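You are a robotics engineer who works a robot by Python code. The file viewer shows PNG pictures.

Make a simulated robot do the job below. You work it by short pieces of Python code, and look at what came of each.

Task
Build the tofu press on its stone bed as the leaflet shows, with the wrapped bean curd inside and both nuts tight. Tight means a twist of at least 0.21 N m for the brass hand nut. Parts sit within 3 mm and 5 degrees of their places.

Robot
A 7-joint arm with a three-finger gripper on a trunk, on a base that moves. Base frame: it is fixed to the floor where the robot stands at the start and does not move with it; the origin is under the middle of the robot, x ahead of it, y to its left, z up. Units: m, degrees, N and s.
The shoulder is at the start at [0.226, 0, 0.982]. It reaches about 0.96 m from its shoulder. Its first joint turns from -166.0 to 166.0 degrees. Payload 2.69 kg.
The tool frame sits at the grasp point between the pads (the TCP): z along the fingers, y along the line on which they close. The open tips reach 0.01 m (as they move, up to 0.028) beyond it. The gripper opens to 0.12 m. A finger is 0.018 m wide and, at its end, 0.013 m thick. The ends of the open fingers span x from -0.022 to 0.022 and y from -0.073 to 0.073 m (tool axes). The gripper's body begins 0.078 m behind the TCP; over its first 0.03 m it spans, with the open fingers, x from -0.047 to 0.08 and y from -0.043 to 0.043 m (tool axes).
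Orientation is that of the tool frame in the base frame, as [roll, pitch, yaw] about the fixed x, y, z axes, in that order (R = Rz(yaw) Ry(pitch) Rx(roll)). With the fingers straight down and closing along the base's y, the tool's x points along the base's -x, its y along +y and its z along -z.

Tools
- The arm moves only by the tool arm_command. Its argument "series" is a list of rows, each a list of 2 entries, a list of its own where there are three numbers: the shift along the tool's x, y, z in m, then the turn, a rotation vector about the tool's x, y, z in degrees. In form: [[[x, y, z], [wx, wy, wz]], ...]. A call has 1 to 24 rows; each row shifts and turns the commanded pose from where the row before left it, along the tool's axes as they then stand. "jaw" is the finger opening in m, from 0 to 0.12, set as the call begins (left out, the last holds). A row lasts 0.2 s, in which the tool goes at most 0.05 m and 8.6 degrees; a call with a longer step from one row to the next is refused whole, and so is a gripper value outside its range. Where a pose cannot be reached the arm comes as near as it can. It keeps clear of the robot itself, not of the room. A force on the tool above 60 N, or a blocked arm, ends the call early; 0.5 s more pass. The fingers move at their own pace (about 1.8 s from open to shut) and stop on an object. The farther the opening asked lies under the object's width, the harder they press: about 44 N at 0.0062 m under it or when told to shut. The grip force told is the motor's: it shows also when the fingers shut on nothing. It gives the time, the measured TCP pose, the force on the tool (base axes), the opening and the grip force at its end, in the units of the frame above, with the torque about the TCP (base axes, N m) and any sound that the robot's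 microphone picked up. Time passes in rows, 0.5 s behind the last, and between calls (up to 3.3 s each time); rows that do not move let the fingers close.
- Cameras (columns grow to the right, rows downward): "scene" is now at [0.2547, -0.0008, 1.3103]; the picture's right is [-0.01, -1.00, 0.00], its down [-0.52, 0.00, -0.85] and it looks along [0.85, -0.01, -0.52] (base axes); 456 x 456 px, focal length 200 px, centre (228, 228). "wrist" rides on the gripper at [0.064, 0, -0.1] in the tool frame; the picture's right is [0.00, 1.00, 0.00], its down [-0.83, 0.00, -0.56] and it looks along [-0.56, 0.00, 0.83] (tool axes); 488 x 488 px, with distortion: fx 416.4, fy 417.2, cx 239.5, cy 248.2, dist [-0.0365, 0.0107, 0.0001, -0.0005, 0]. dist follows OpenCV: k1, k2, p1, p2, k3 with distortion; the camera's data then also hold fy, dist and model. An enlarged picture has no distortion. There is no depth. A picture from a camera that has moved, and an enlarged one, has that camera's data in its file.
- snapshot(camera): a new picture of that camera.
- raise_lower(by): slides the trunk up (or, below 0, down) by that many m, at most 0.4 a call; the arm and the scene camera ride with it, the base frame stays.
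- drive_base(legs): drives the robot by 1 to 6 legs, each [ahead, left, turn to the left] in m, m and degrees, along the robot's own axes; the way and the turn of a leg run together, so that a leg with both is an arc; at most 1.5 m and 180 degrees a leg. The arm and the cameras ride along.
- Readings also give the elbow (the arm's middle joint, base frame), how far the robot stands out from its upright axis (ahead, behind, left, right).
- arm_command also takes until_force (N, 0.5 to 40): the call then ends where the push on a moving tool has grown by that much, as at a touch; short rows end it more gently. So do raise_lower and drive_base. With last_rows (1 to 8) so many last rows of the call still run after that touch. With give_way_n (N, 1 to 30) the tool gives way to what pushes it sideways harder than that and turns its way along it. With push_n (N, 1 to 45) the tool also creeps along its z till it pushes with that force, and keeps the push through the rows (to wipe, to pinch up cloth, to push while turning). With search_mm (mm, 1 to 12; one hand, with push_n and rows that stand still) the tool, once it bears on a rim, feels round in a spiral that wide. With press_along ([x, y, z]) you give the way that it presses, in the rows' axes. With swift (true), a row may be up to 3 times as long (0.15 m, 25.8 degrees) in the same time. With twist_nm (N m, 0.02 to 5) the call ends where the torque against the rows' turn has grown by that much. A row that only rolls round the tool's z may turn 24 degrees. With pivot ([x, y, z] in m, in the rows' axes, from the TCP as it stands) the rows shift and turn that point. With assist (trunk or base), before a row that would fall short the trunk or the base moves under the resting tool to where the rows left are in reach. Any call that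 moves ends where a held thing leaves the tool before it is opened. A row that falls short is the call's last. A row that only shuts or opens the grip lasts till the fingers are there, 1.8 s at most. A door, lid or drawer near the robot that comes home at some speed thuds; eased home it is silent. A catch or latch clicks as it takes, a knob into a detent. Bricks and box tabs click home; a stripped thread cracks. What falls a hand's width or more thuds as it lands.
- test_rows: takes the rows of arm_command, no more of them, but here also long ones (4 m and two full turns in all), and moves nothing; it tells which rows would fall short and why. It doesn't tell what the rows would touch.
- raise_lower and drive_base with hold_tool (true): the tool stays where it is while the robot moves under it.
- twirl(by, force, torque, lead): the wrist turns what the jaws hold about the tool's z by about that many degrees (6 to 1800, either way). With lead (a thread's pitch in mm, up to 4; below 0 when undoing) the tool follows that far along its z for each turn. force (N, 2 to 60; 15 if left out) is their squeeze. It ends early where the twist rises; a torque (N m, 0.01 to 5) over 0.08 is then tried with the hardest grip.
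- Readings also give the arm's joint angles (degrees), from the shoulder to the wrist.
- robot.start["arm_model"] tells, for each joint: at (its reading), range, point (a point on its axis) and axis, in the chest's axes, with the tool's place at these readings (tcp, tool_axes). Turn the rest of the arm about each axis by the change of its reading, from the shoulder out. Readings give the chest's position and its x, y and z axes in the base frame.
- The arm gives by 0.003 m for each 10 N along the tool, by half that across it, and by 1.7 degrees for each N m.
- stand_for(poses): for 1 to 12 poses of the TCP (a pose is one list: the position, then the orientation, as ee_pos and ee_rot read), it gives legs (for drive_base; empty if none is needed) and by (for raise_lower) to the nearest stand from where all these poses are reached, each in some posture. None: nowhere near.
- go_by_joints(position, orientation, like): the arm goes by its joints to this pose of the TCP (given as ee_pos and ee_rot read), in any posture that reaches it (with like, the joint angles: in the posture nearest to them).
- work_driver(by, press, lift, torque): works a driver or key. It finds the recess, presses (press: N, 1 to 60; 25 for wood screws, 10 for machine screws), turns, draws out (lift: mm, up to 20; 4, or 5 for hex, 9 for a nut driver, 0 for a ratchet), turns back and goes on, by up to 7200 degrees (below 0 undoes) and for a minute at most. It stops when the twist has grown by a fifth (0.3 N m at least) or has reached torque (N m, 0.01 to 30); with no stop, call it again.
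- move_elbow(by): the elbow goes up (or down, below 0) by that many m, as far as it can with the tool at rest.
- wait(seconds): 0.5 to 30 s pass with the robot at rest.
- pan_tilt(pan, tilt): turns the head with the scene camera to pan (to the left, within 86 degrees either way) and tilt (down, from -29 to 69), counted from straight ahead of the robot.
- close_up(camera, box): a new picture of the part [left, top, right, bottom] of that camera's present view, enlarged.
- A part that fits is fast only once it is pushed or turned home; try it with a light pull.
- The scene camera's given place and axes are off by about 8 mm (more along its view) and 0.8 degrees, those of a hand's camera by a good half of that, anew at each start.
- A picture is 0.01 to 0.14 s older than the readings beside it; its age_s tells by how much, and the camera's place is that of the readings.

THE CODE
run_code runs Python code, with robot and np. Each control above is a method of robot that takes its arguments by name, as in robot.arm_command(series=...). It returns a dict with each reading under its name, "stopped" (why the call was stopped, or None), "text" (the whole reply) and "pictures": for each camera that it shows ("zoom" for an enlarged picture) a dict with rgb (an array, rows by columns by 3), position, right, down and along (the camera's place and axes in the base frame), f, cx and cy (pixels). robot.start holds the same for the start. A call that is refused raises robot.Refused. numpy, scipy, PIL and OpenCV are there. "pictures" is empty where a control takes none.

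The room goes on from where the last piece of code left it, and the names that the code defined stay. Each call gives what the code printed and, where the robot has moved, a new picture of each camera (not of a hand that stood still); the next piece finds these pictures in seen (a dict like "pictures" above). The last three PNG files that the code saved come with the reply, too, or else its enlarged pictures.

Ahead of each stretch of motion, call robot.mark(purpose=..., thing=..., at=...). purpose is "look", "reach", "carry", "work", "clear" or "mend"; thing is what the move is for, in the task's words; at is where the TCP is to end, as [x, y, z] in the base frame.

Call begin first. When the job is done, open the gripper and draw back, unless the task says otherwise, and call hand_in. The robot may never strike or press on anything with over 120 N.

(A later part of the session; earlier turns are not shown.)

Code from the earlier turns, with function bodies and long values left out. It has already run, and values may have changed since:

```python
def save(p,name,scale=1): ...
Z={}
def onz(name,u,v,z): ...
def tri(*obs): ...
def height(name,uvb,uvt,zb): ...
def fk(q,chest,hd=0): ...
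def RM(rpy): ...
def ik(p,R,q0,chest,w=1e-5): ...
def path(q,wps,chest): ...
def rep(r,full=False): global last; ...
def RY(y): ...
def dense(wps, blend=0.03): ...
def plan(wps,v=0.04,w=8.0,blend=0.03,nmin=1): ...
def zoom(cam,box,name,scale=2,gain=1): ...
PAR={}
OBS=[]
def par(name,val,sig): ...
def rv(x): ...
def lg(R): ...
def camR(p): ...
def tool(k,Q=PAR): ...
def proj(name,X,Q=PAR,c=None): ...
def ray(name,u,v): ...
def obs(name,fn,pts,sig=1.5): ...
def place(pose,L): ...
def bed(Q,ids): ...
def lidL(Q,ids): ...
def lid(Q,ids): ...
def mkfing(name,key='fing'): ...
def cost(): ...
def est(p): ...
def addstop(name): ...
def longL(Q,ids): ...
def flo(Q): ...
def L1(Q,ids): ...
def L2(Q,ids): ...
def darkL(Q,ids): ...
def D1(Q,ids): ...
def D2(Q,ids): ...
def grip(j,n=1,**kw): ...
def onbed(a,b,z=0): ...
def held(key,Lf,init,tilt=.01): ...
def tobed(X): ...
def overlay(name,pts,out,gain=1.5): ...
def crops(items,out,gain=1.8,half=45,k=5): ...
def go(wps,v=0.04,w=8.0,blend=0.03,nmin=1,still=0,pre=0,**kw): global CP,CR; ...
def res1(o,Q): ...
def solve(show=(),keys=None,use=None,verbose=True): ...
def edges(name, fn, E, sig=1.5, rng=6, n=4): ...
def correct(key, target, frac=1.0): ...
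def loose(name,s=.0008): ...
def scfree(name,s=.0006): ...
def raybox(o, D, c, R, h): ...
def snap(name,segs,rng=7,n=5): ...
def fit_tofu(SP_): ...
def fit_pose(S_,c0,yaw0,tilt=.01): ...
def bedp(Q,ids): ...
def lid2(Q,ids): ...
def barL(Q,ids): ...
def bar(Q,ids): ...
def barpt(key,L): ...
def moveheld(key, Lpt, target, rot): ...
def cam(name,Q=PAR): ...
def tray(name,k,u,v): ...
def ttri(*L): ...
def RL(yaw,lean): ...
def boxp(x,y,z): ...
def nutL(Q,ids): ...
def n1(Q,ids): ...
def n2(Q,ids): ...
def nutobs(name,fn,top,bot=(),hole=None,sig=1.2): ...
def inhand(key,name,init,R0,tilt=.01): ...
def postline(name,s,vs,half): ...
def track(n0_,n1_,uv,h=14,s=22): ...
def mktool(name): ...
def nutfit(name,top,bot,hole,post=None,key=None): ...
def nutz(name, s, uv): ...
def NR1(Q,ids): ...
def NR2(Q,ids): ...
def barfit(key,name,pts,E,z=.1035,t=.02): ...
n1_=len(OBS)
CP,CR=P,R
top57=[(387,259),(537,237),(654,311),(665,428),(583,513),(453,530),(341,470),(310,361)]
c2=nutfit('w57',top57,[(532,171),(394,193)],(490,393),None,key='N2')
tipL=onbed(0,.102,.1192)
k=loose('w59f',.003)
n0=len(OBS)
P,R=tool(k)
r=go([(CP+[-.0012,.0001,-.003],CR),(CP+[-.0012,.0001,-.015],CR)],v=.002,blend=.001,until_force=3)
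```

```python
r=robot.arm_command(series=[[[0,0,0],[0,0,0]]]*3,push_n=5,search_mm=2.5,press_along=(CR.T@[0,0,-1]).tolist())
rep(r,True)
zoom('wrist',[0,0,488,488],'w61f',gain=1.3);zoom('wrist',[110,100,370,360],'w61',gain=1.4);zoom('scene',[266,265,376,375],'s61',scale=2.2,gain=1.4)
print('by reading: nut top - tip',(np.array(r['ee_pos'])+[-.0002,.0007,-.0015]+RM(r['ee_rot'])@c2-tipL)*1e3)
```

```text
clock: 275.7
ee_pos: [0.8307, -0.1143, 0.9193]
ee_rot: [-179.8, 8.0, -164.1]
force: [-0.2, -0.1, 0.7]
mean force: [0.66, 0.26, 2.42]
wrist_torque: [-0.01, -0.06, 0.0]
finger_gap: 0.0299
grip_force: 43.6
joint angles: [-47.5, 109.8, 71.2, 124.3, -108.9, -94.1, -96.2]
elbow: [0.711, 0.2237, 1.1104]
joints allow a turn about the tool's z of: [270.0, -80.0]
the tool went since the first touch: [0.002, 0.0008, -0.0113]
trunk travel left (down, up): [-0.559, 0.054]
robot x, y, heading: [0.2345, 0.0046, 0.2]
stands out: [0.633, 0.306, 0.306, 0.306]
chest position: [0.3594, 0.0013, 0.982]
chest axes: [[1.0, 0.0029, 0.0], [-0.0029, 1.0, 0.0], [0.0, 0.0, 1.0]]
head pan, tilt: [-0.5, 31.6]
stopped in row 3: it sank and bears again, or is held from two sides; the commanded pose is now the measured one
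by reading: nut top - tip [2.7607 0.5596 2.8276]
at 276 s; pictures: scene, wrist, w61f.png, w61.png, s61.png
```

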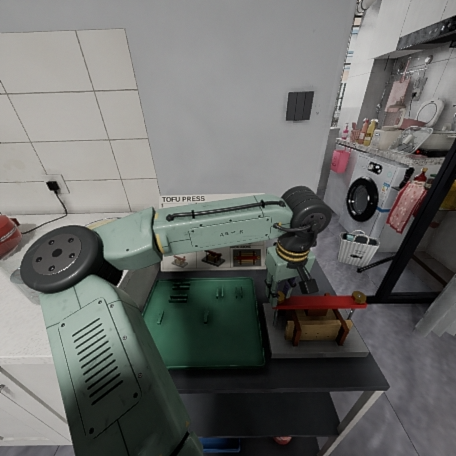

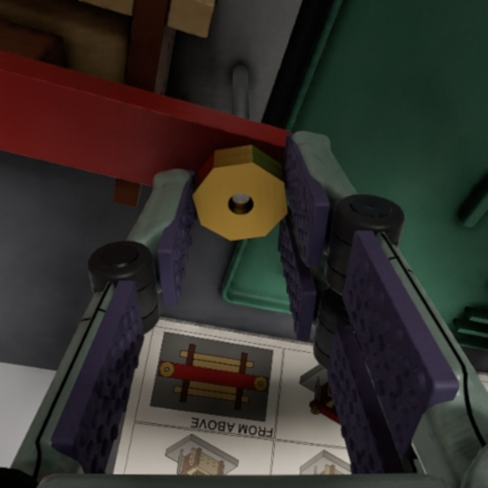

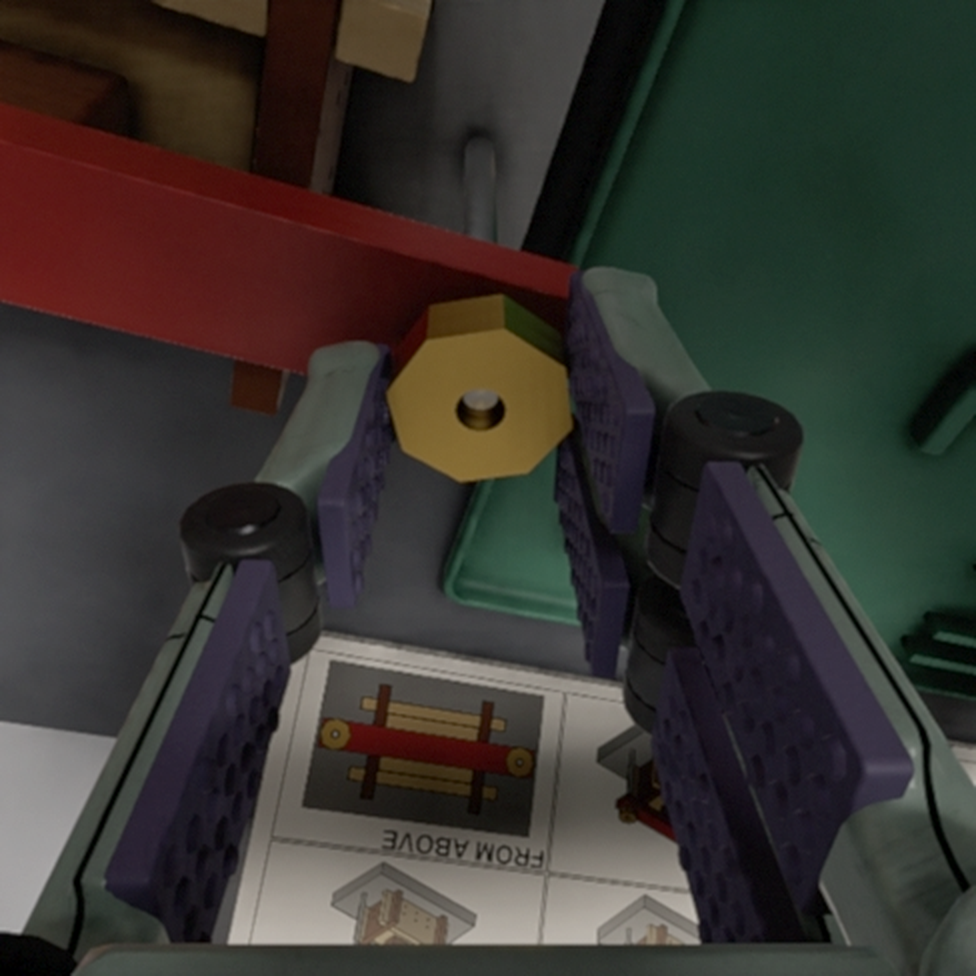

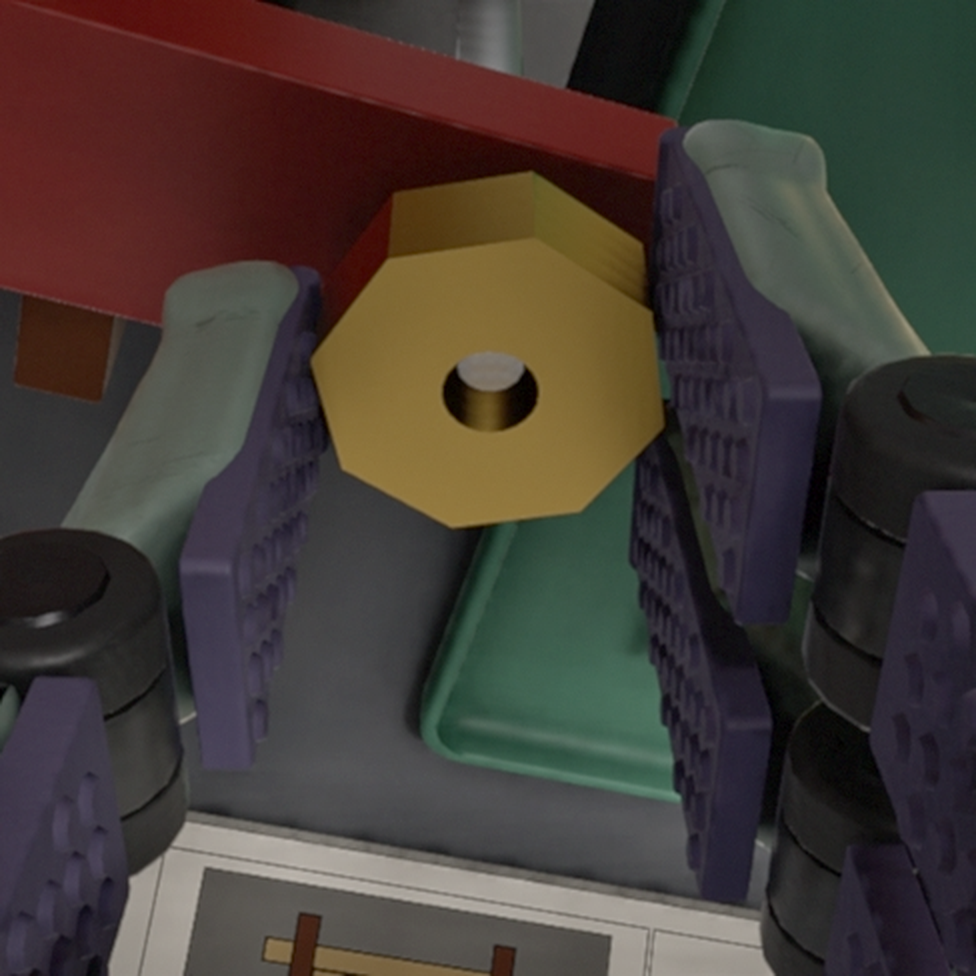

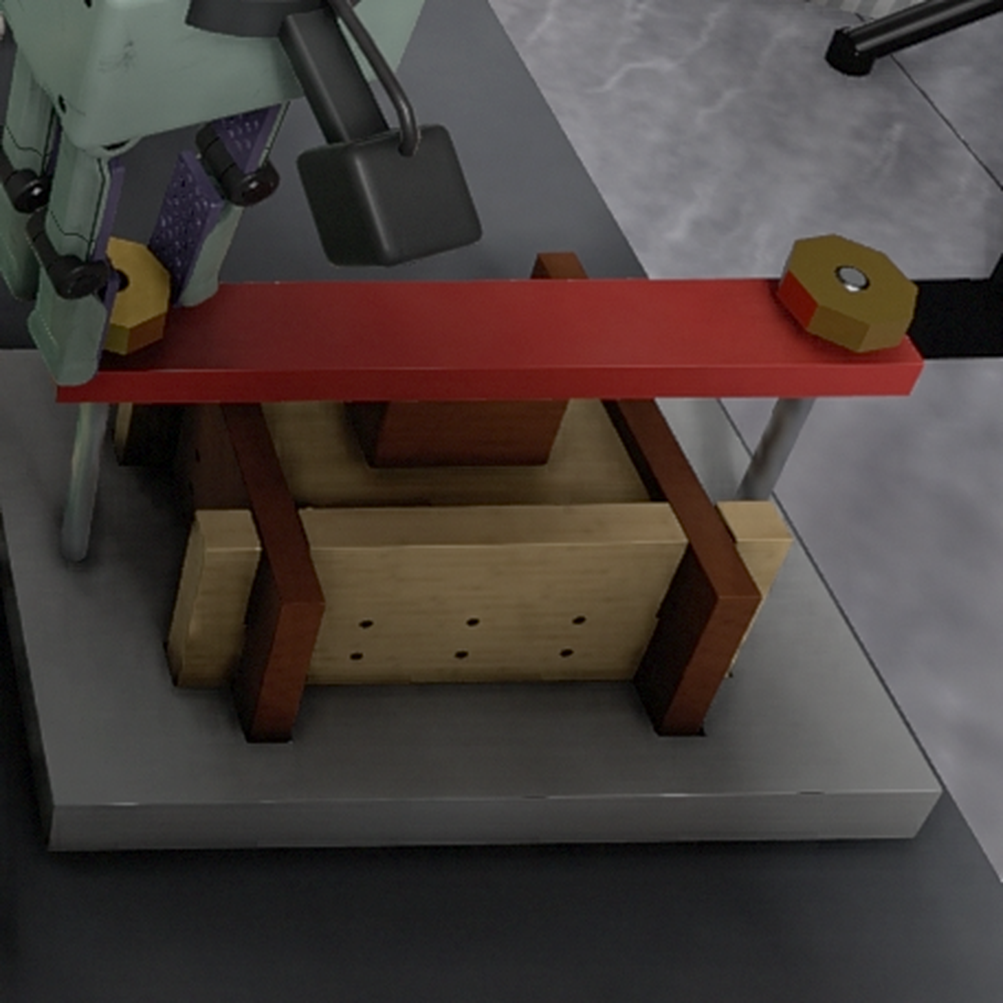

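```python
CP=np.array(r['ee_pos']);CR=RM(r['ee_rot'])
for n in ('w61f','w61','s61'): Z[n]['cmd']=(CP.copy(),CR.copy())
k=loose('w61f',.003);n0=len(OBS)
obs('w61f',bedp,[([-.0297,.0796,.064],(413,82)),([.0575,.0513,.064],(231,406)),([.0575,.0637,.064],(276,415))],2.5)
solve([k],keys=[k],use=OBS[n0:])
edges('w61f',bedp,[([-.0297,.0637,.064],[-.0297,.0796,.064],(352,64),(405,80)),
 ([-.0417,.0796,.064],[-.0297,.0796,.064],(426,27),(416,72)),
 ([-.0575,.0513,.064],[.0575,.0513,.064],(270,10),(254,160)),
 ([-.0297,0,.064],[-.0297,.0513,.064],(165,9),(258,36)),
 ([.0575,.0513,.064],[.0575,.0637,.064],(237,408),(270,414)),
 ([-.0575,.0513,.064],[.0575,.0513,.064],(234,370),(232,400)),
 ],rng=5,n=2)
postline('w61f',1,[175,200,222],14)
solve([k],keys=[k],use=OBS[n0:])
P,R=tool(k);print('tool',P,'read',last['ee_pos'],'cmd',CP)
print('nut top - post tip',(P+R@c2-tipL)*1e3)
c=nutfit('w61',top57,[(532,171),(394,193)],(490,393),(490,364))
```

```text
w61f/bedp 0.5(0.8@1)
st73 [-0.0004 -0.0001 -0.001   0.      0.     -0.0001] 
   +- [0.0007 0.0004 0.0013 0.0015 0.0015 0.0015]
  edge [-0.0297, 0.0637, 0.064] [-0.0297, 0.0796, 0.064] [0.25, 0.75]
  edge [-0.0417, 0.0796, 0.064] [-0.0297, 0.0796, 0.064] [-1.0, -0.25]
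  edge [-0.0575, 0.0513, 0.064] [0.0575, 0.0513, 0.064] [1.5, 3.5]
  edge [-0.0297, 0, 0.064] [-0.0297, 0.0513, 0.064] [0.0, 0.25]
  edge [0.0575, 0.0513, 0.064] [0.0575, 0.0637, 0.064] [0.25, 0.25]
  edge [-0.0575, 0.0513, 0.064] [0.0575, 0.0513, 0.064] [-1.75, -1.75]
  post 175 481.6882481063115 [464.9382 495.4382]
  post 200 481.7551491764053 [471.7551 496.5051]
  post 222 481.81386269068787 [471.5639 497.5639]
w61f/bedp 0.5(0.9@2); w61f/e_bedp 0.9(2.4@2); w61f/bedp 1.9(2.2@0)
st73 [-0.0002 -0.0003 -0.0016  0.0001 -0.0004 -0.001 ] 
   +- [0.0002 0.0002 0.0005 0.0015 0.0015 0.0014]
tool [ 0.8295 -0.1141  0.9168] read [0.8307, -0.1143, 0.9193] cmd [ 0.8307 -0.1143  0.9193]
nut top - post tip [1.7228 0.0736 1.8086]
w61/N_w61 0.7(1.3@10)
N_w61 [-0.0004  0.0007  0.0221 -0.0007 -0.0027  0.0634] 
   +- [0.0001 0.     0.0003 0.0034 0.0035 0.0027]
nut top in tool [-0.4472  0.6676 22.0916] angle 3.633024279874865
nut top over post tip mm [-0.0277  0.0928  4.7448]
at 276 s; pictures: none, as the robot has not moved
```

```python
CP=P.copy();CR=R.copy()
yaw=np.degrees(np.arctan2(CR[1,0],CR[0,0]))%360;print(yaw)
TL=np.array([tipL[0]+.0004,tipL[1],.9172])
robot.mark(purpose='work',thing='second brass hand nut',at=[float(x) for x in TL-[0,0,.005]])
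r=go([(TL,RY(yaw-6))],v=.002,w=3,pre=2,still=1,jaw=.042)
zoom('wrist',[0,0,488,488],'w62f',gain=1.3);zoom('wrist',[110,100,370,360],'w62',gain=1.4);zoom('scene',[266,265,376,375],'s62',scale=2.2,gain=1.4)
```

```text
195.92775107521922
t 277.7 pos [0.8319, -0.1128, 0.9178] rot [-180.0, -0.1, -170.0] F [1.2, 0.8, -0.1] T [0.02, -0.04, -0.02] gap 0.0422 0.0 elb [0.7205, 0.226, 1.094] q [-46.2, 106.5, 71.6, 119.0, -113.6, -97.3, -86.8]  
rows 8 err mm [ 0.5613 -0.1693  0.6   ] deg [-0.0173  0.0985  0.0722] chest [0.3595, 0.0012, 0.9821]
{"joints allow a turn about the tool's z of": [260.0, -90.0]}
at 278 s; pictures: scene, wrist, w62f.png, w62.png, s62.png
```

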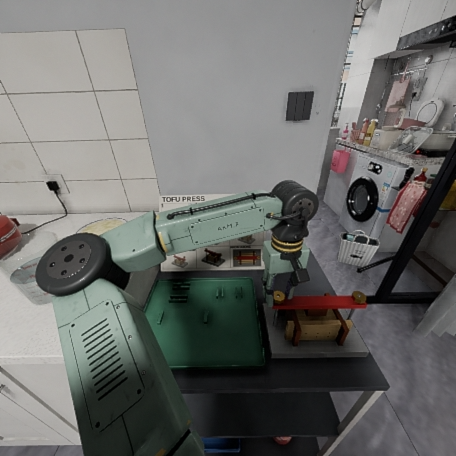

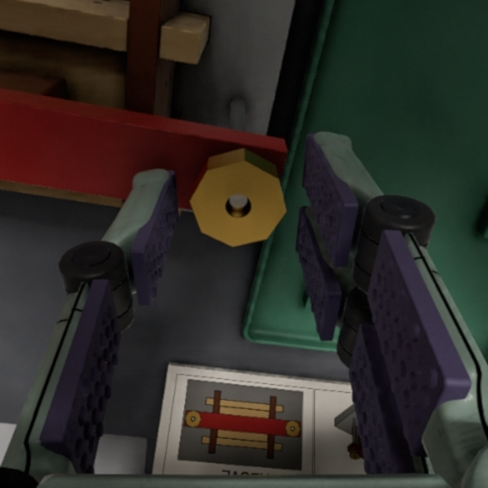

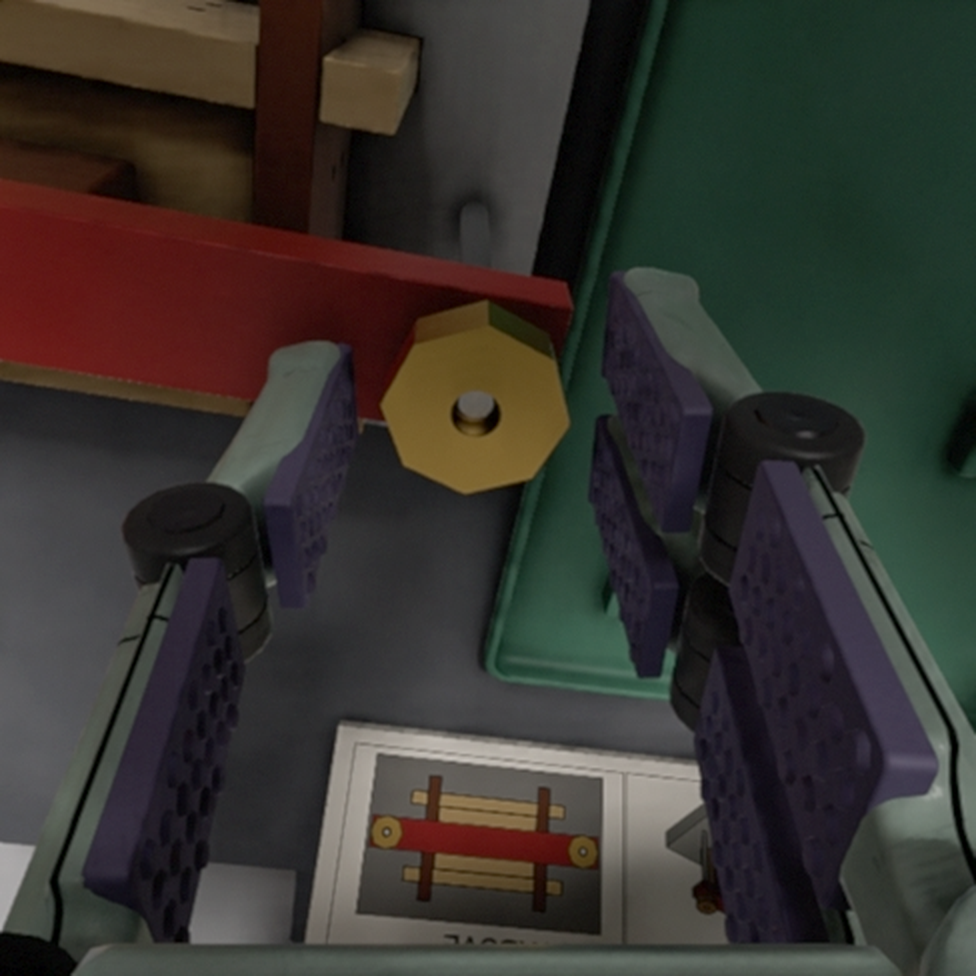

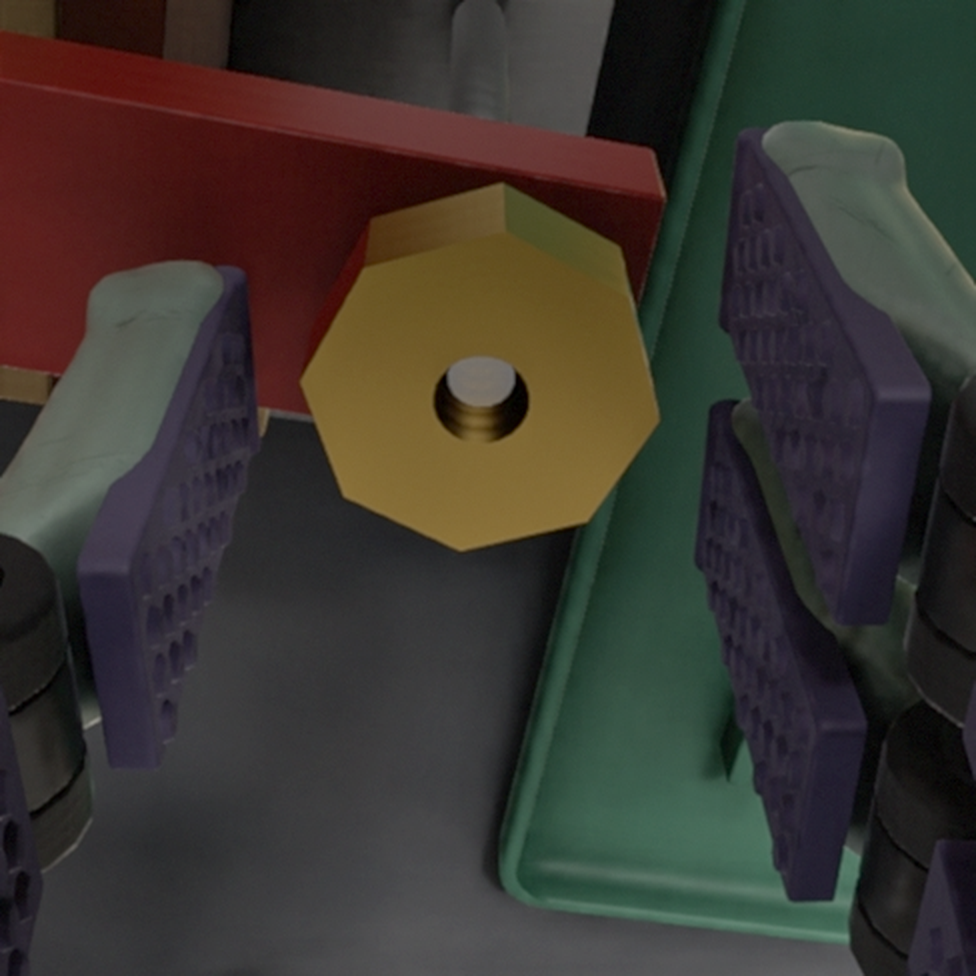

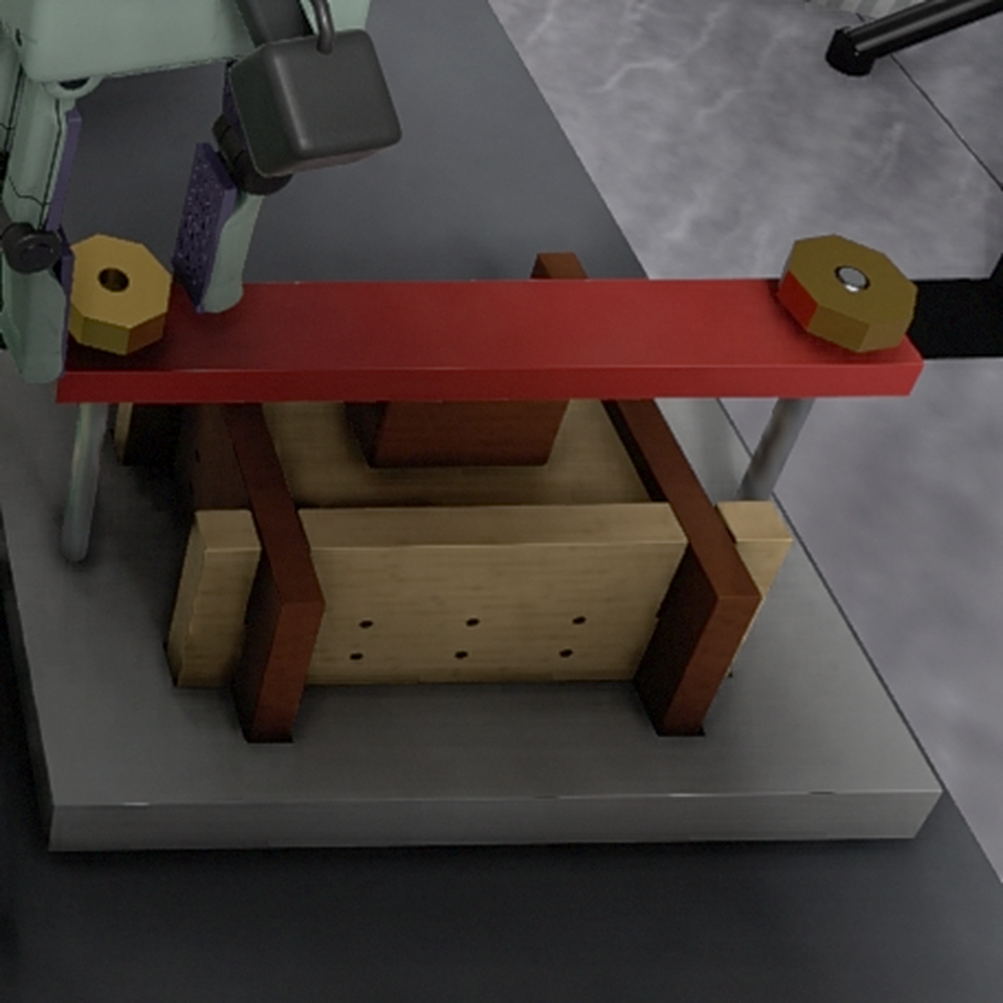

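```python
c=nutfit('w62',[(364,267),(505,232),(628,294),(660,417),(586,524),(461,552),(345,498),(301,384)],[(372,218),(504,183),(620,245)],(481.5,400),(481.5,378))
```

```text
w62/N_w62 1.2(2.8@2)
N_w62 [-0.0016 -0.0002  0.023  -0.0004 -0.0037  0.0674] 
   +- [0.0001 0.     0.0003 0.0035 0.0038 0.0027]
nut top in tool [-1.6078 -0.1606 23.0096] angle 3.863402048063524
nut top over post tip mm [-0.002   0.0107  4.5063]
at 278 s; pictures: none, as the robot has not moved
```

```python
k=loose('w62f',.003);n0=len(OBS)
obs('w62f',bedp,[([-.0297,.0796,.064],(395,136)),([-.0417,.0796,.064],(406,72))],2.5)
solve([k],keys=[k],use=OBS[n0:])
edges('w62f',bedp,[([-.0297,.0637,.064],[-.0297,.0796,.064],(328,122),(388,135)),
 ([-.0417,.0796,.064],[-.0297,.0796,.064],(404,82),(396,128)),
 ([-.0575,.0513,.064],[.0575,.0513,.064],(258,10),(252,200)),
 ([-.0297,-.02,.064],[-.0297,.0513,.064],(15,65),(245,107)),
 ([.0417,-.03,.064],[.0417,.0513,.064],(15,381),(235,415)),
 ],rng=6,n=2)
postline('w62f',1,[225,250],14)
solve([k],keys=[k],use=OBS[n0:])
P,R=tool(k);print('tool',P,'read',last['ee_pos'],'cmd',CP)
print('nut top - post tip',(P+R@c-tipL)*1e3)
print(proj('s62',bedp(PAR,[[0,.102,z] for z in (.1192,.121,.123,.125)]+[[0,-.102,.1186]])))
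print(PAR['nd'])
```

```text
w62f/bedp 0.5(0.8@0)
st74 [-0.0004 -0.0005 -0.0001 -0.      0.      0.    ] 
   +- [0.0006 0.0004 0.0028 0.0015 0.0015 0.0015]
  edge [-0.0297, 0.0637, 0.064] [-0.0297, 0.0796, 0.064] [0.0, 0.0]
  edge [-0.0417, 0.0796, 0.064] [-0.0297, 0.0796, 0.064] [-6.0, -3.25]
  edge [-0.0575, 0.0513, 0.064] [0.0575, 0.0513, 0.064] [3.5, 1.0]
  edge [-0.0297, -0.02, 0.064] [-0.0297, 0.0513, 0.064] [-1.0, -0.25]
  edge [0.0417, -0.03, 0.064] [0.0417, 0.0513, 0.064] [0.75, 0.75]
  post 225 477.95686644609276 [460.4569 488.2069]
  post 250 478.2583462194271 [462.0083 498.7583]
w62f/bedp 0.6(1.0@0); w62f/e_bedp 1.4(3.5@1); w62f/bedp 3.2(4.3@0)
st74 [-0.0001 -0.0007 -0.0012  0.0006 -0.0001  0.0007] 
   +- [0.0002 0.0002 0.0007 0.0015 0.0015 0.0015]
tool [ 0.831  -0.1134  0.9165] read [0.8319, -0.1128, 0.9178] cmd [ 0.8313 -0.1126  0.9172]
nut top - post tip [ 1.687  -0.6779  0.3031]
[[111.1946 290.6959]
 [111.8566 286.2897]
 [112.5949 281.3749]
 [113.3362 276.44  ]
 [851.3251 277.6471]]
[0.0164 0.0115]
at 278 s; pictures: none, as the robot has not moved
```

```python
r=robot.twirl(by=1260,force=15,torque=0.3,lead=1.25)
rep(r,True);CP=np.array(r['ee_pos']);CR=RM(r['ee_rot'])
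zoom('wrist',[0,0,488,488],'w63f',gain=1.3);zoom('wrist',[110,100,370,360],'w63',gain=1.4);zoom('scene',[266,265,376,375],'s63',scale=2.2,gain=1.4)
```

```text
clock: 324.3
ee_pos: [0.8313, -0.1123, 0.9129]
ee_rot: [179.8, -0.3, 9.8]
force: [0.5, 0.1, 0.1]
mean force: [-0.23, -0.23, -0.17]
wrist_torque: [0.01, 0.01, -0.02]
finger_gap: 0.0453
grip_force: 0.0
joint angles: [-38.9, 89.0, 61.4, 119.5, -103.6, -115.0, 87.1]
elbow: [0.7587, 0.2038, 0.989]
trunk travel left (down, up): [-0.556, 0.057]
robot x, y, heading: [0.2346, 0.0046, 0.2]
stands out: [0.685, 0.306, 0.306, 0.306]
chest position: [0.3593, 0.0011, 0.9766]
chest axes: [[1.0, 0.0029, 0.0], [-0.0029, 1.0, 0.0], [0.0, 0.0, 1.0]]
head pan, tilt: [-0.5, 31.6]
fingers rolled: 1260.0
strokes: 8
at 324 s; pictures: scene, wrist, w63f.png, w63.png, s63.png
```

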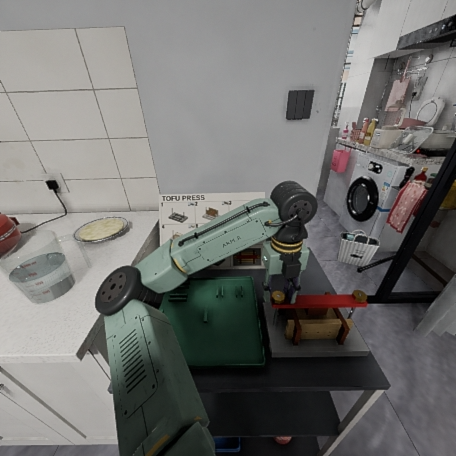

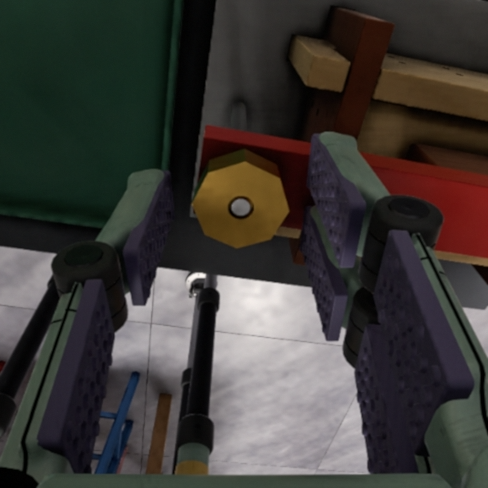

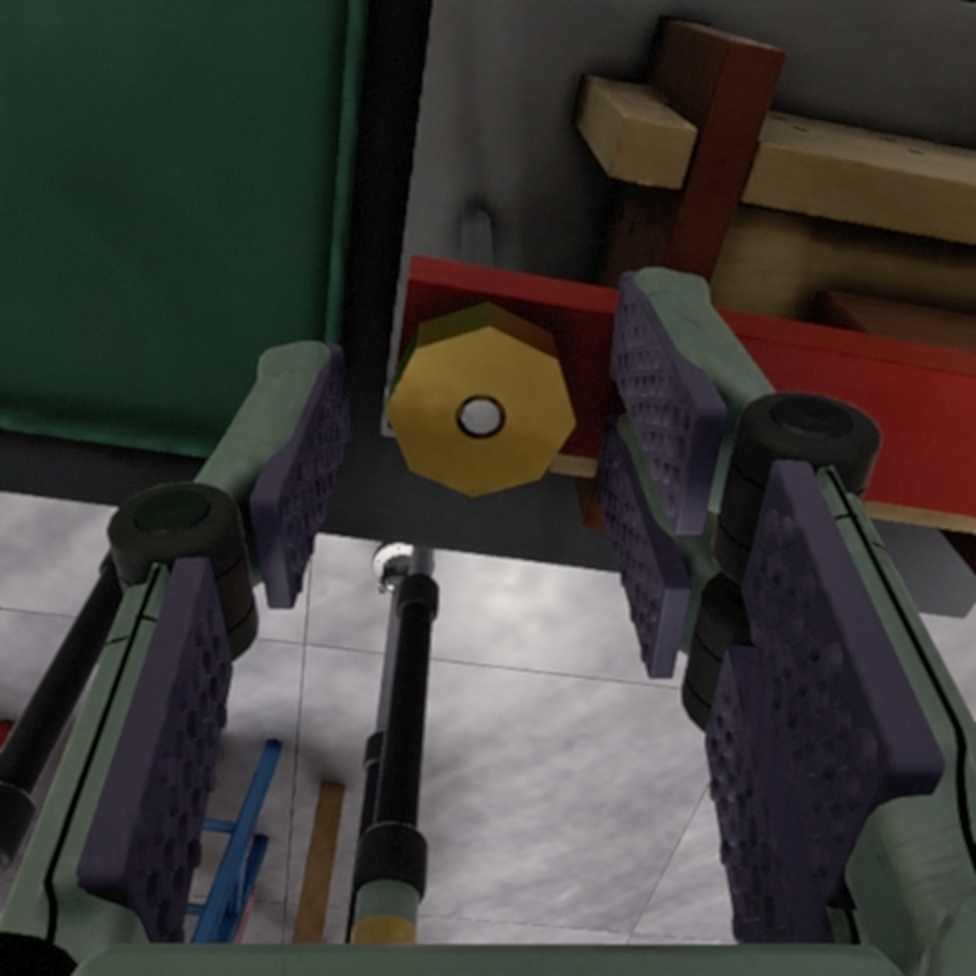

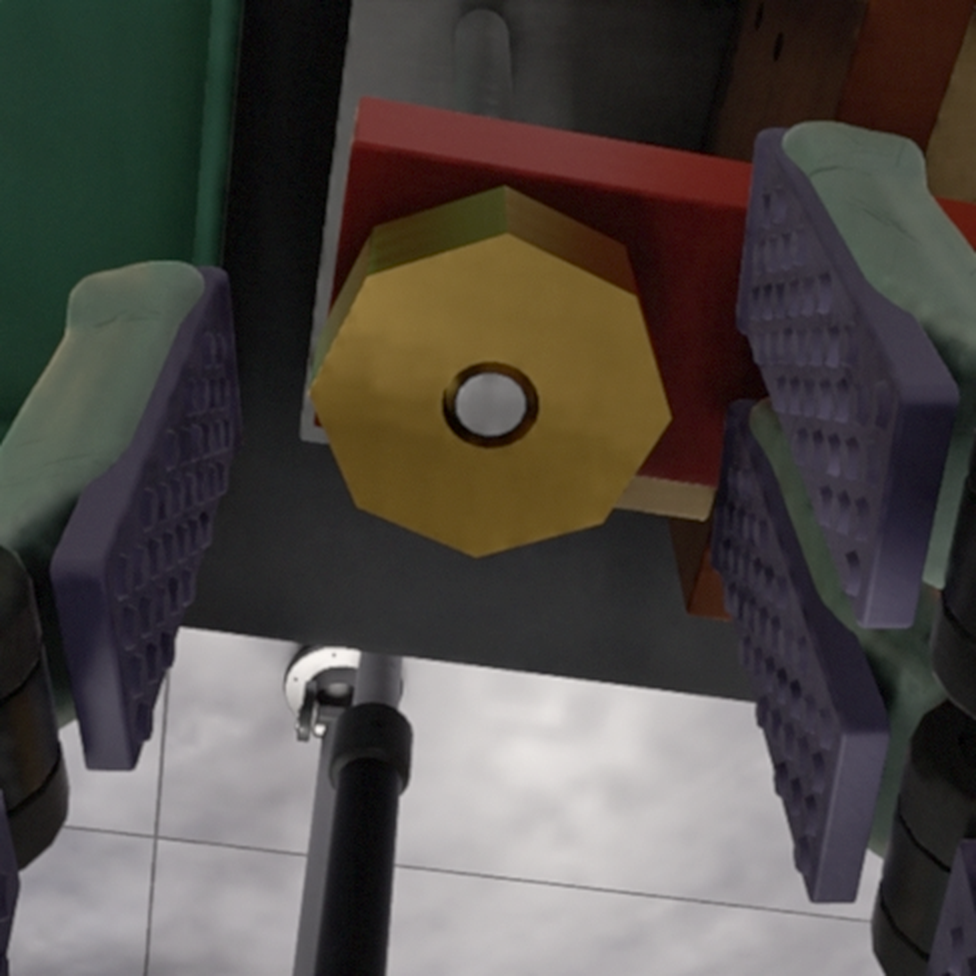

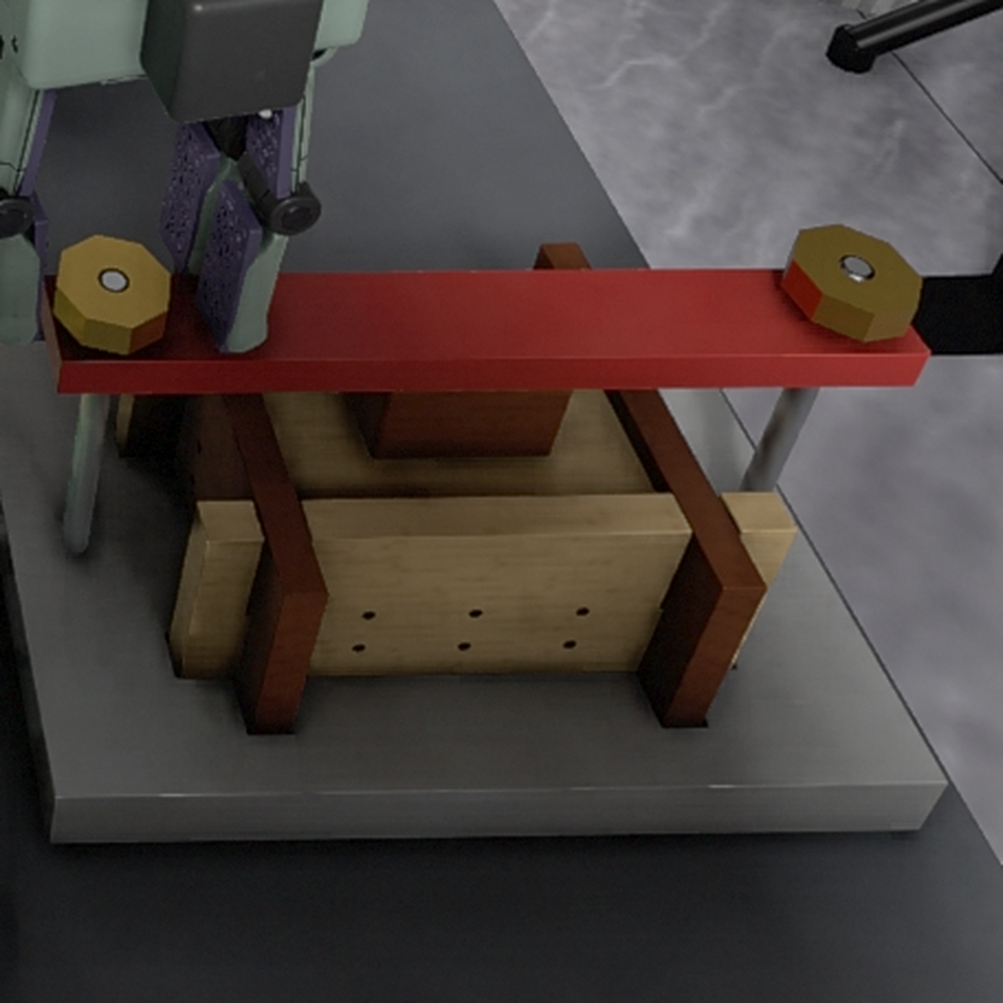

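```python
print({k:v for k,v in PAR.items() if k.lower().startswith('b')})
for o in OBS[n1_:n1_+30]: print(o[0],o[1].__name__,o[2][:8] if not o[1].__name__.startswith('e_') else len(o[2]),np.round(o[3][:8]).tolist() if not o[1].__name__.startswith('e_') else '')
zoom('scene',[262,280,302,320],'s63L',scale=2.2,gain=1.4);zoom('scene',[336,280,376,320],'s63R',scale=2.2,gain=1.4)
```

```text
{'bed': array([ 0.8321, -0.2146,  0.774 ,  0.0116]), 'bedd': array([0.0748, 0.1215, 0.0361, 0.0579, 0.0064, 0.0807, 0.0587, 0.102 , 0.1192, 0.0239]), 'bar': array([0.7822, 0.1513, 0.769 , 0.0195]), 'bard': array([0.0151, 0.1182, 0.0127, 0.1021]), 'BF': array([-0.0004,  0.0001,  0.1032,  0.0021,  0.0012,  0.0014]), 'BG': array([-0.0003, -0.001 ,  0.1038,  0.0378, -0.0001,  0.0013]), 'BH': array([-0.    , -0.0007,  0.1025,  0.0196, -0.0002,  0.0019]), 'BI': array([ 0.    , -0.0005,  0.1023,  0.0036,  0.0001,  0.0019])}
w54 n2 [('t', 7), ('t', 6), ('t', 5), ('t', 4), ('t', 3), ('t', 2), ('t', 1), ('t', 0)] [[400.0, 225.0], [543.0, 219.0], [642.0, 302.0], [636.0, 413.0], [547.0, 488.0], [421.0, 492.0], [325.0, 423.0], [310.0, 314.0]]
w55 N_w55 [('t', 7), ('t', 6), ('t', 5), ('t', 4), ('t', 3), ('t', 2), ('t', 1), ('t', 0)] [[375.0, 269.0], [525.0, 249.0], [641.0, 323.0], [651.0, 438.0], [566.0, 524.0], [437.0, 539.0], [326.0, 479.0], [296.0, 370.0]]
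w57 N2 [('t', 7), ('t', 6), ('t', 5), ('t', 4), ('t', 3), ('t', 2), ('t', 1), ('t', 0)] [[387.0, 259.0], [537.0, 237.0], [654.0, 311.0], [665.0, 428.0], [583.0, 513.0], [453.0, 530.0], [341.0, 470.0], [310.0, 361.0]]
w58f bedp [[-0.0297, 0.0796, 0.064], [0.0575, 0.0513, 0.064], [0.0575, 0.0637, 0.064], [-0.0417, 0.0796, 0.064]] [[419.0, 95.0], [248.0, 394.0], [290.0, 402.0], [433.0, 31.0]]
w58f e_bedp 12 
w58f bedp [[0, 0.102, np.float64(0.0201)], [0, 0.102, np.float64(0.034199999999999994)], [0, 0.102, np.float64(0.0501)]] [[480.0, 180.0], [480.0, 200.0], [484.0, 225.0]]
w59f bedp [[-0.0297, 0.0796, 0.064], [0.0575, 0.0513, 0.064], [0.0575, 0.0637, 0.064], [-0.0417, 0.0796, 0.064]] [[420.0, 69.0], [243.0, 380.0], [286.0, 389.0], [434.0, 4.0]]
w59f e_bedp 12 
w59f bedp [[0, 0.102, np.float64(0.0179)], [0, 0.102, np.float64(0.032499999999999994)], [0, 0.102, np.float64(0.04769999999999999)]] [[480.0, 160.0], [485.0, 180.0], [484.0, 203.0]]
w61f bedp [[-0.0297, 0.0796, 0.064], [0.0575, 0.0513, 0.064], [0.0575, 0.0637, 0.064]] [[413.0, 82.0], [231.0, 406.0], [276.0, 415.0]]
w61f e_bedp 12 
w61f bedp [[0, 0.102, np.float64(0.0185)], [0, 0.102, np.float64(0.034999999999999996)], [0, 0.102, np.float64(0.047999999999999994)]] [[480.0, 175.0], [484.0, 200.0], [485.0, 222.0]]
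w61 N_w61 [('t', 5), ('t', 4), ('t', 3), ('t', 2), ('t', 1), ('t', 0), ('t', 7), ('t', 6)] [[387.0, 259.0], [537.0, 237.0], [654.0, 311.0], [665.0, 428.0], [583.0, 513.0], [453.0, 530.0], [341.0, 470.0], [310.0, 361.0]]
w62 N_w62 [('t', 5), ('t', 4), ('t', 3), ('t', 2), ('t', 1), ('t', 0), ('t', 7), ('t', 6)] [[364.0, 267.0], [505.0, 232.0], [628.0, 294.0], [660.0, 417.0], [586.0, 524.0], [461.0, 552.0], [345.0, 498.0], [301.0, 384.0]]
w62f bedp [[-0.0297, 0.0796, 0.064], [-0.0417, 0.0796, 0.064]] [[395.0, 136.0], [406.0, 72.0]]
w62f e_bedp 10 
w62f bedp [[0, 0.102, np.float64(0.009699999999999999)], [0, 0.102, np.float64(0.032799999999999996)]] [[474.0, 225.0], [480.0, 250.0]]
at 324 s; pictures: s63L.png, s63R.png
```

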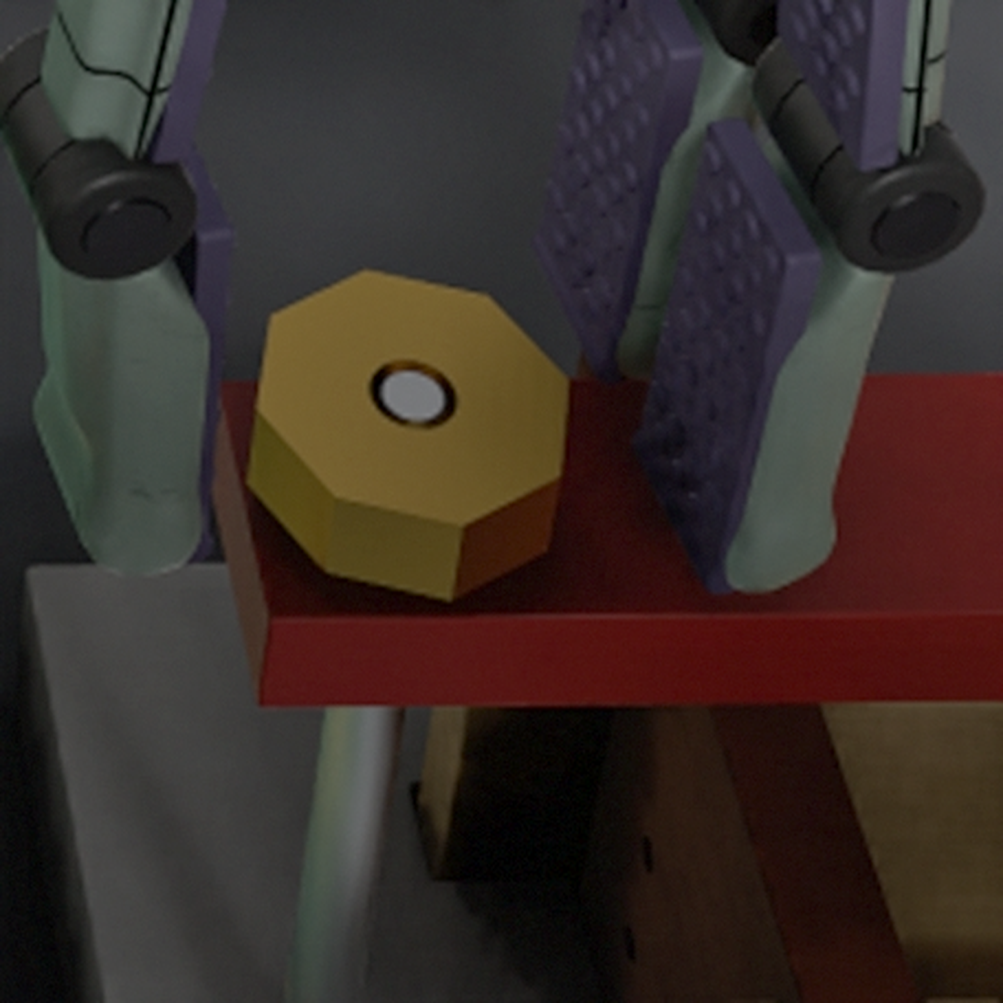

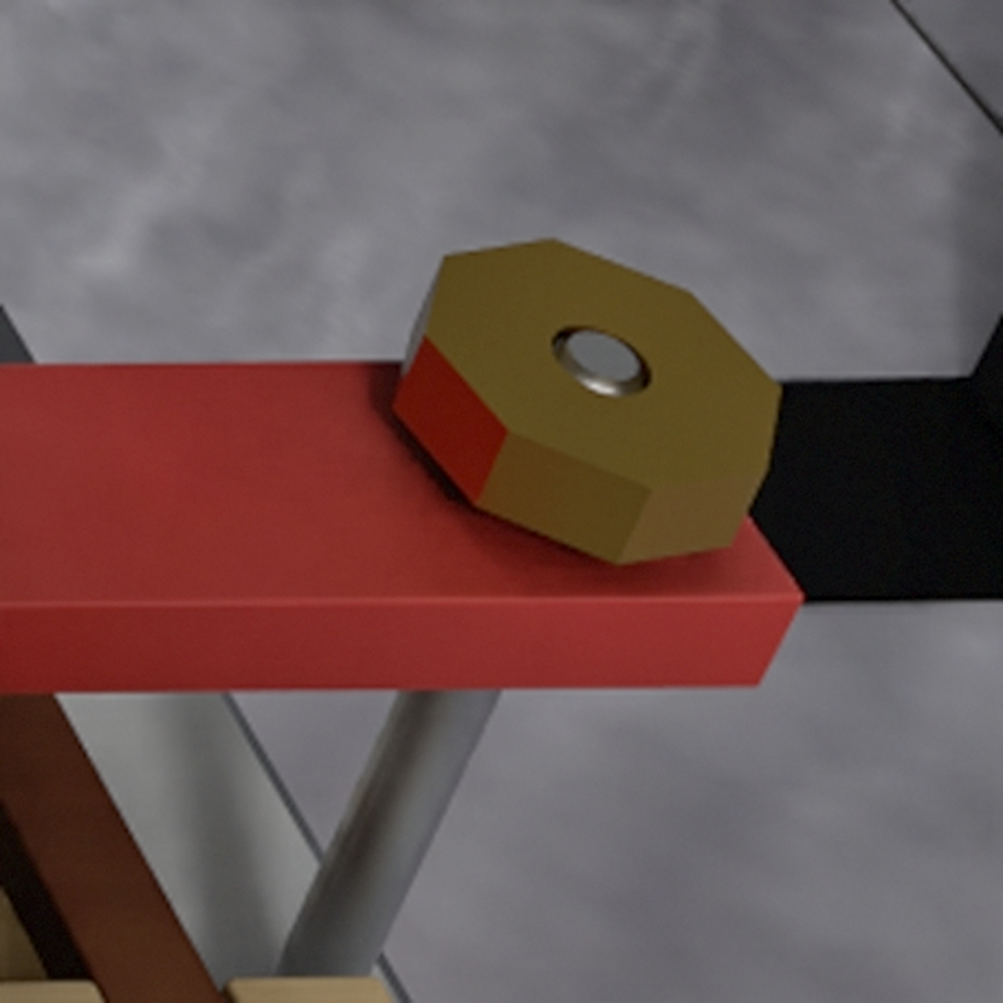

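```python
r=robot.twirl(by=720,force=15,torque=0.3,lead=1.25)
rep(r,True);CP=np.array(r['ee_pos']);CR=RM(r['ee_rot'])
zoom('wrist',[0,0,488,488],'w64f',gain=1.3);zoom('wrist',[110,100,370,360],'w64',gain=1.4);zoom('scene',[266,265,376,375],'s64',scale=2.2,gain=1.4)
```

```text
clock: 339.2
ee_pos: [0.8309, -0.1121, 0.912]
ee_rot: [179.6, 0.6, 115.3]
force: [0.3, -0.7, -0.5]
mean force: [0.07, 0.06, -0.19]
wrist_torque: [0.03, -0.01, -0.02]
finger_gap: 0.0453
grip_force: 0.0
joint angles: [-42.0, 94.6, 65.1, 119.9, -106.5, -108.5, -16.7]
elbow: [0.7465, 0.213, 1.0213]
trunk travel left (down, up): [-0.555, 0.059]
robot x, y, heading: [0.2346, 0.0046, 0.2]
stands out: [0.646, 0.306, 0.306, 0.306]
chest position: [0.3594, 0.0011, 0.9766]
chest axes: [[1.0, 0.0029, 0.0], [-0.0029, 1.0, 0.0], [0.0, 0.0, 1.0]]
head pan, tilt: [-0.5, 31.6]
fingers rolled: 100.0
strokes: 3
stopped: the twist at the wrist rose to the torque asked for
at 339 s; pictures: scene, wrist, w64f.png, w64.png, s64.png
```

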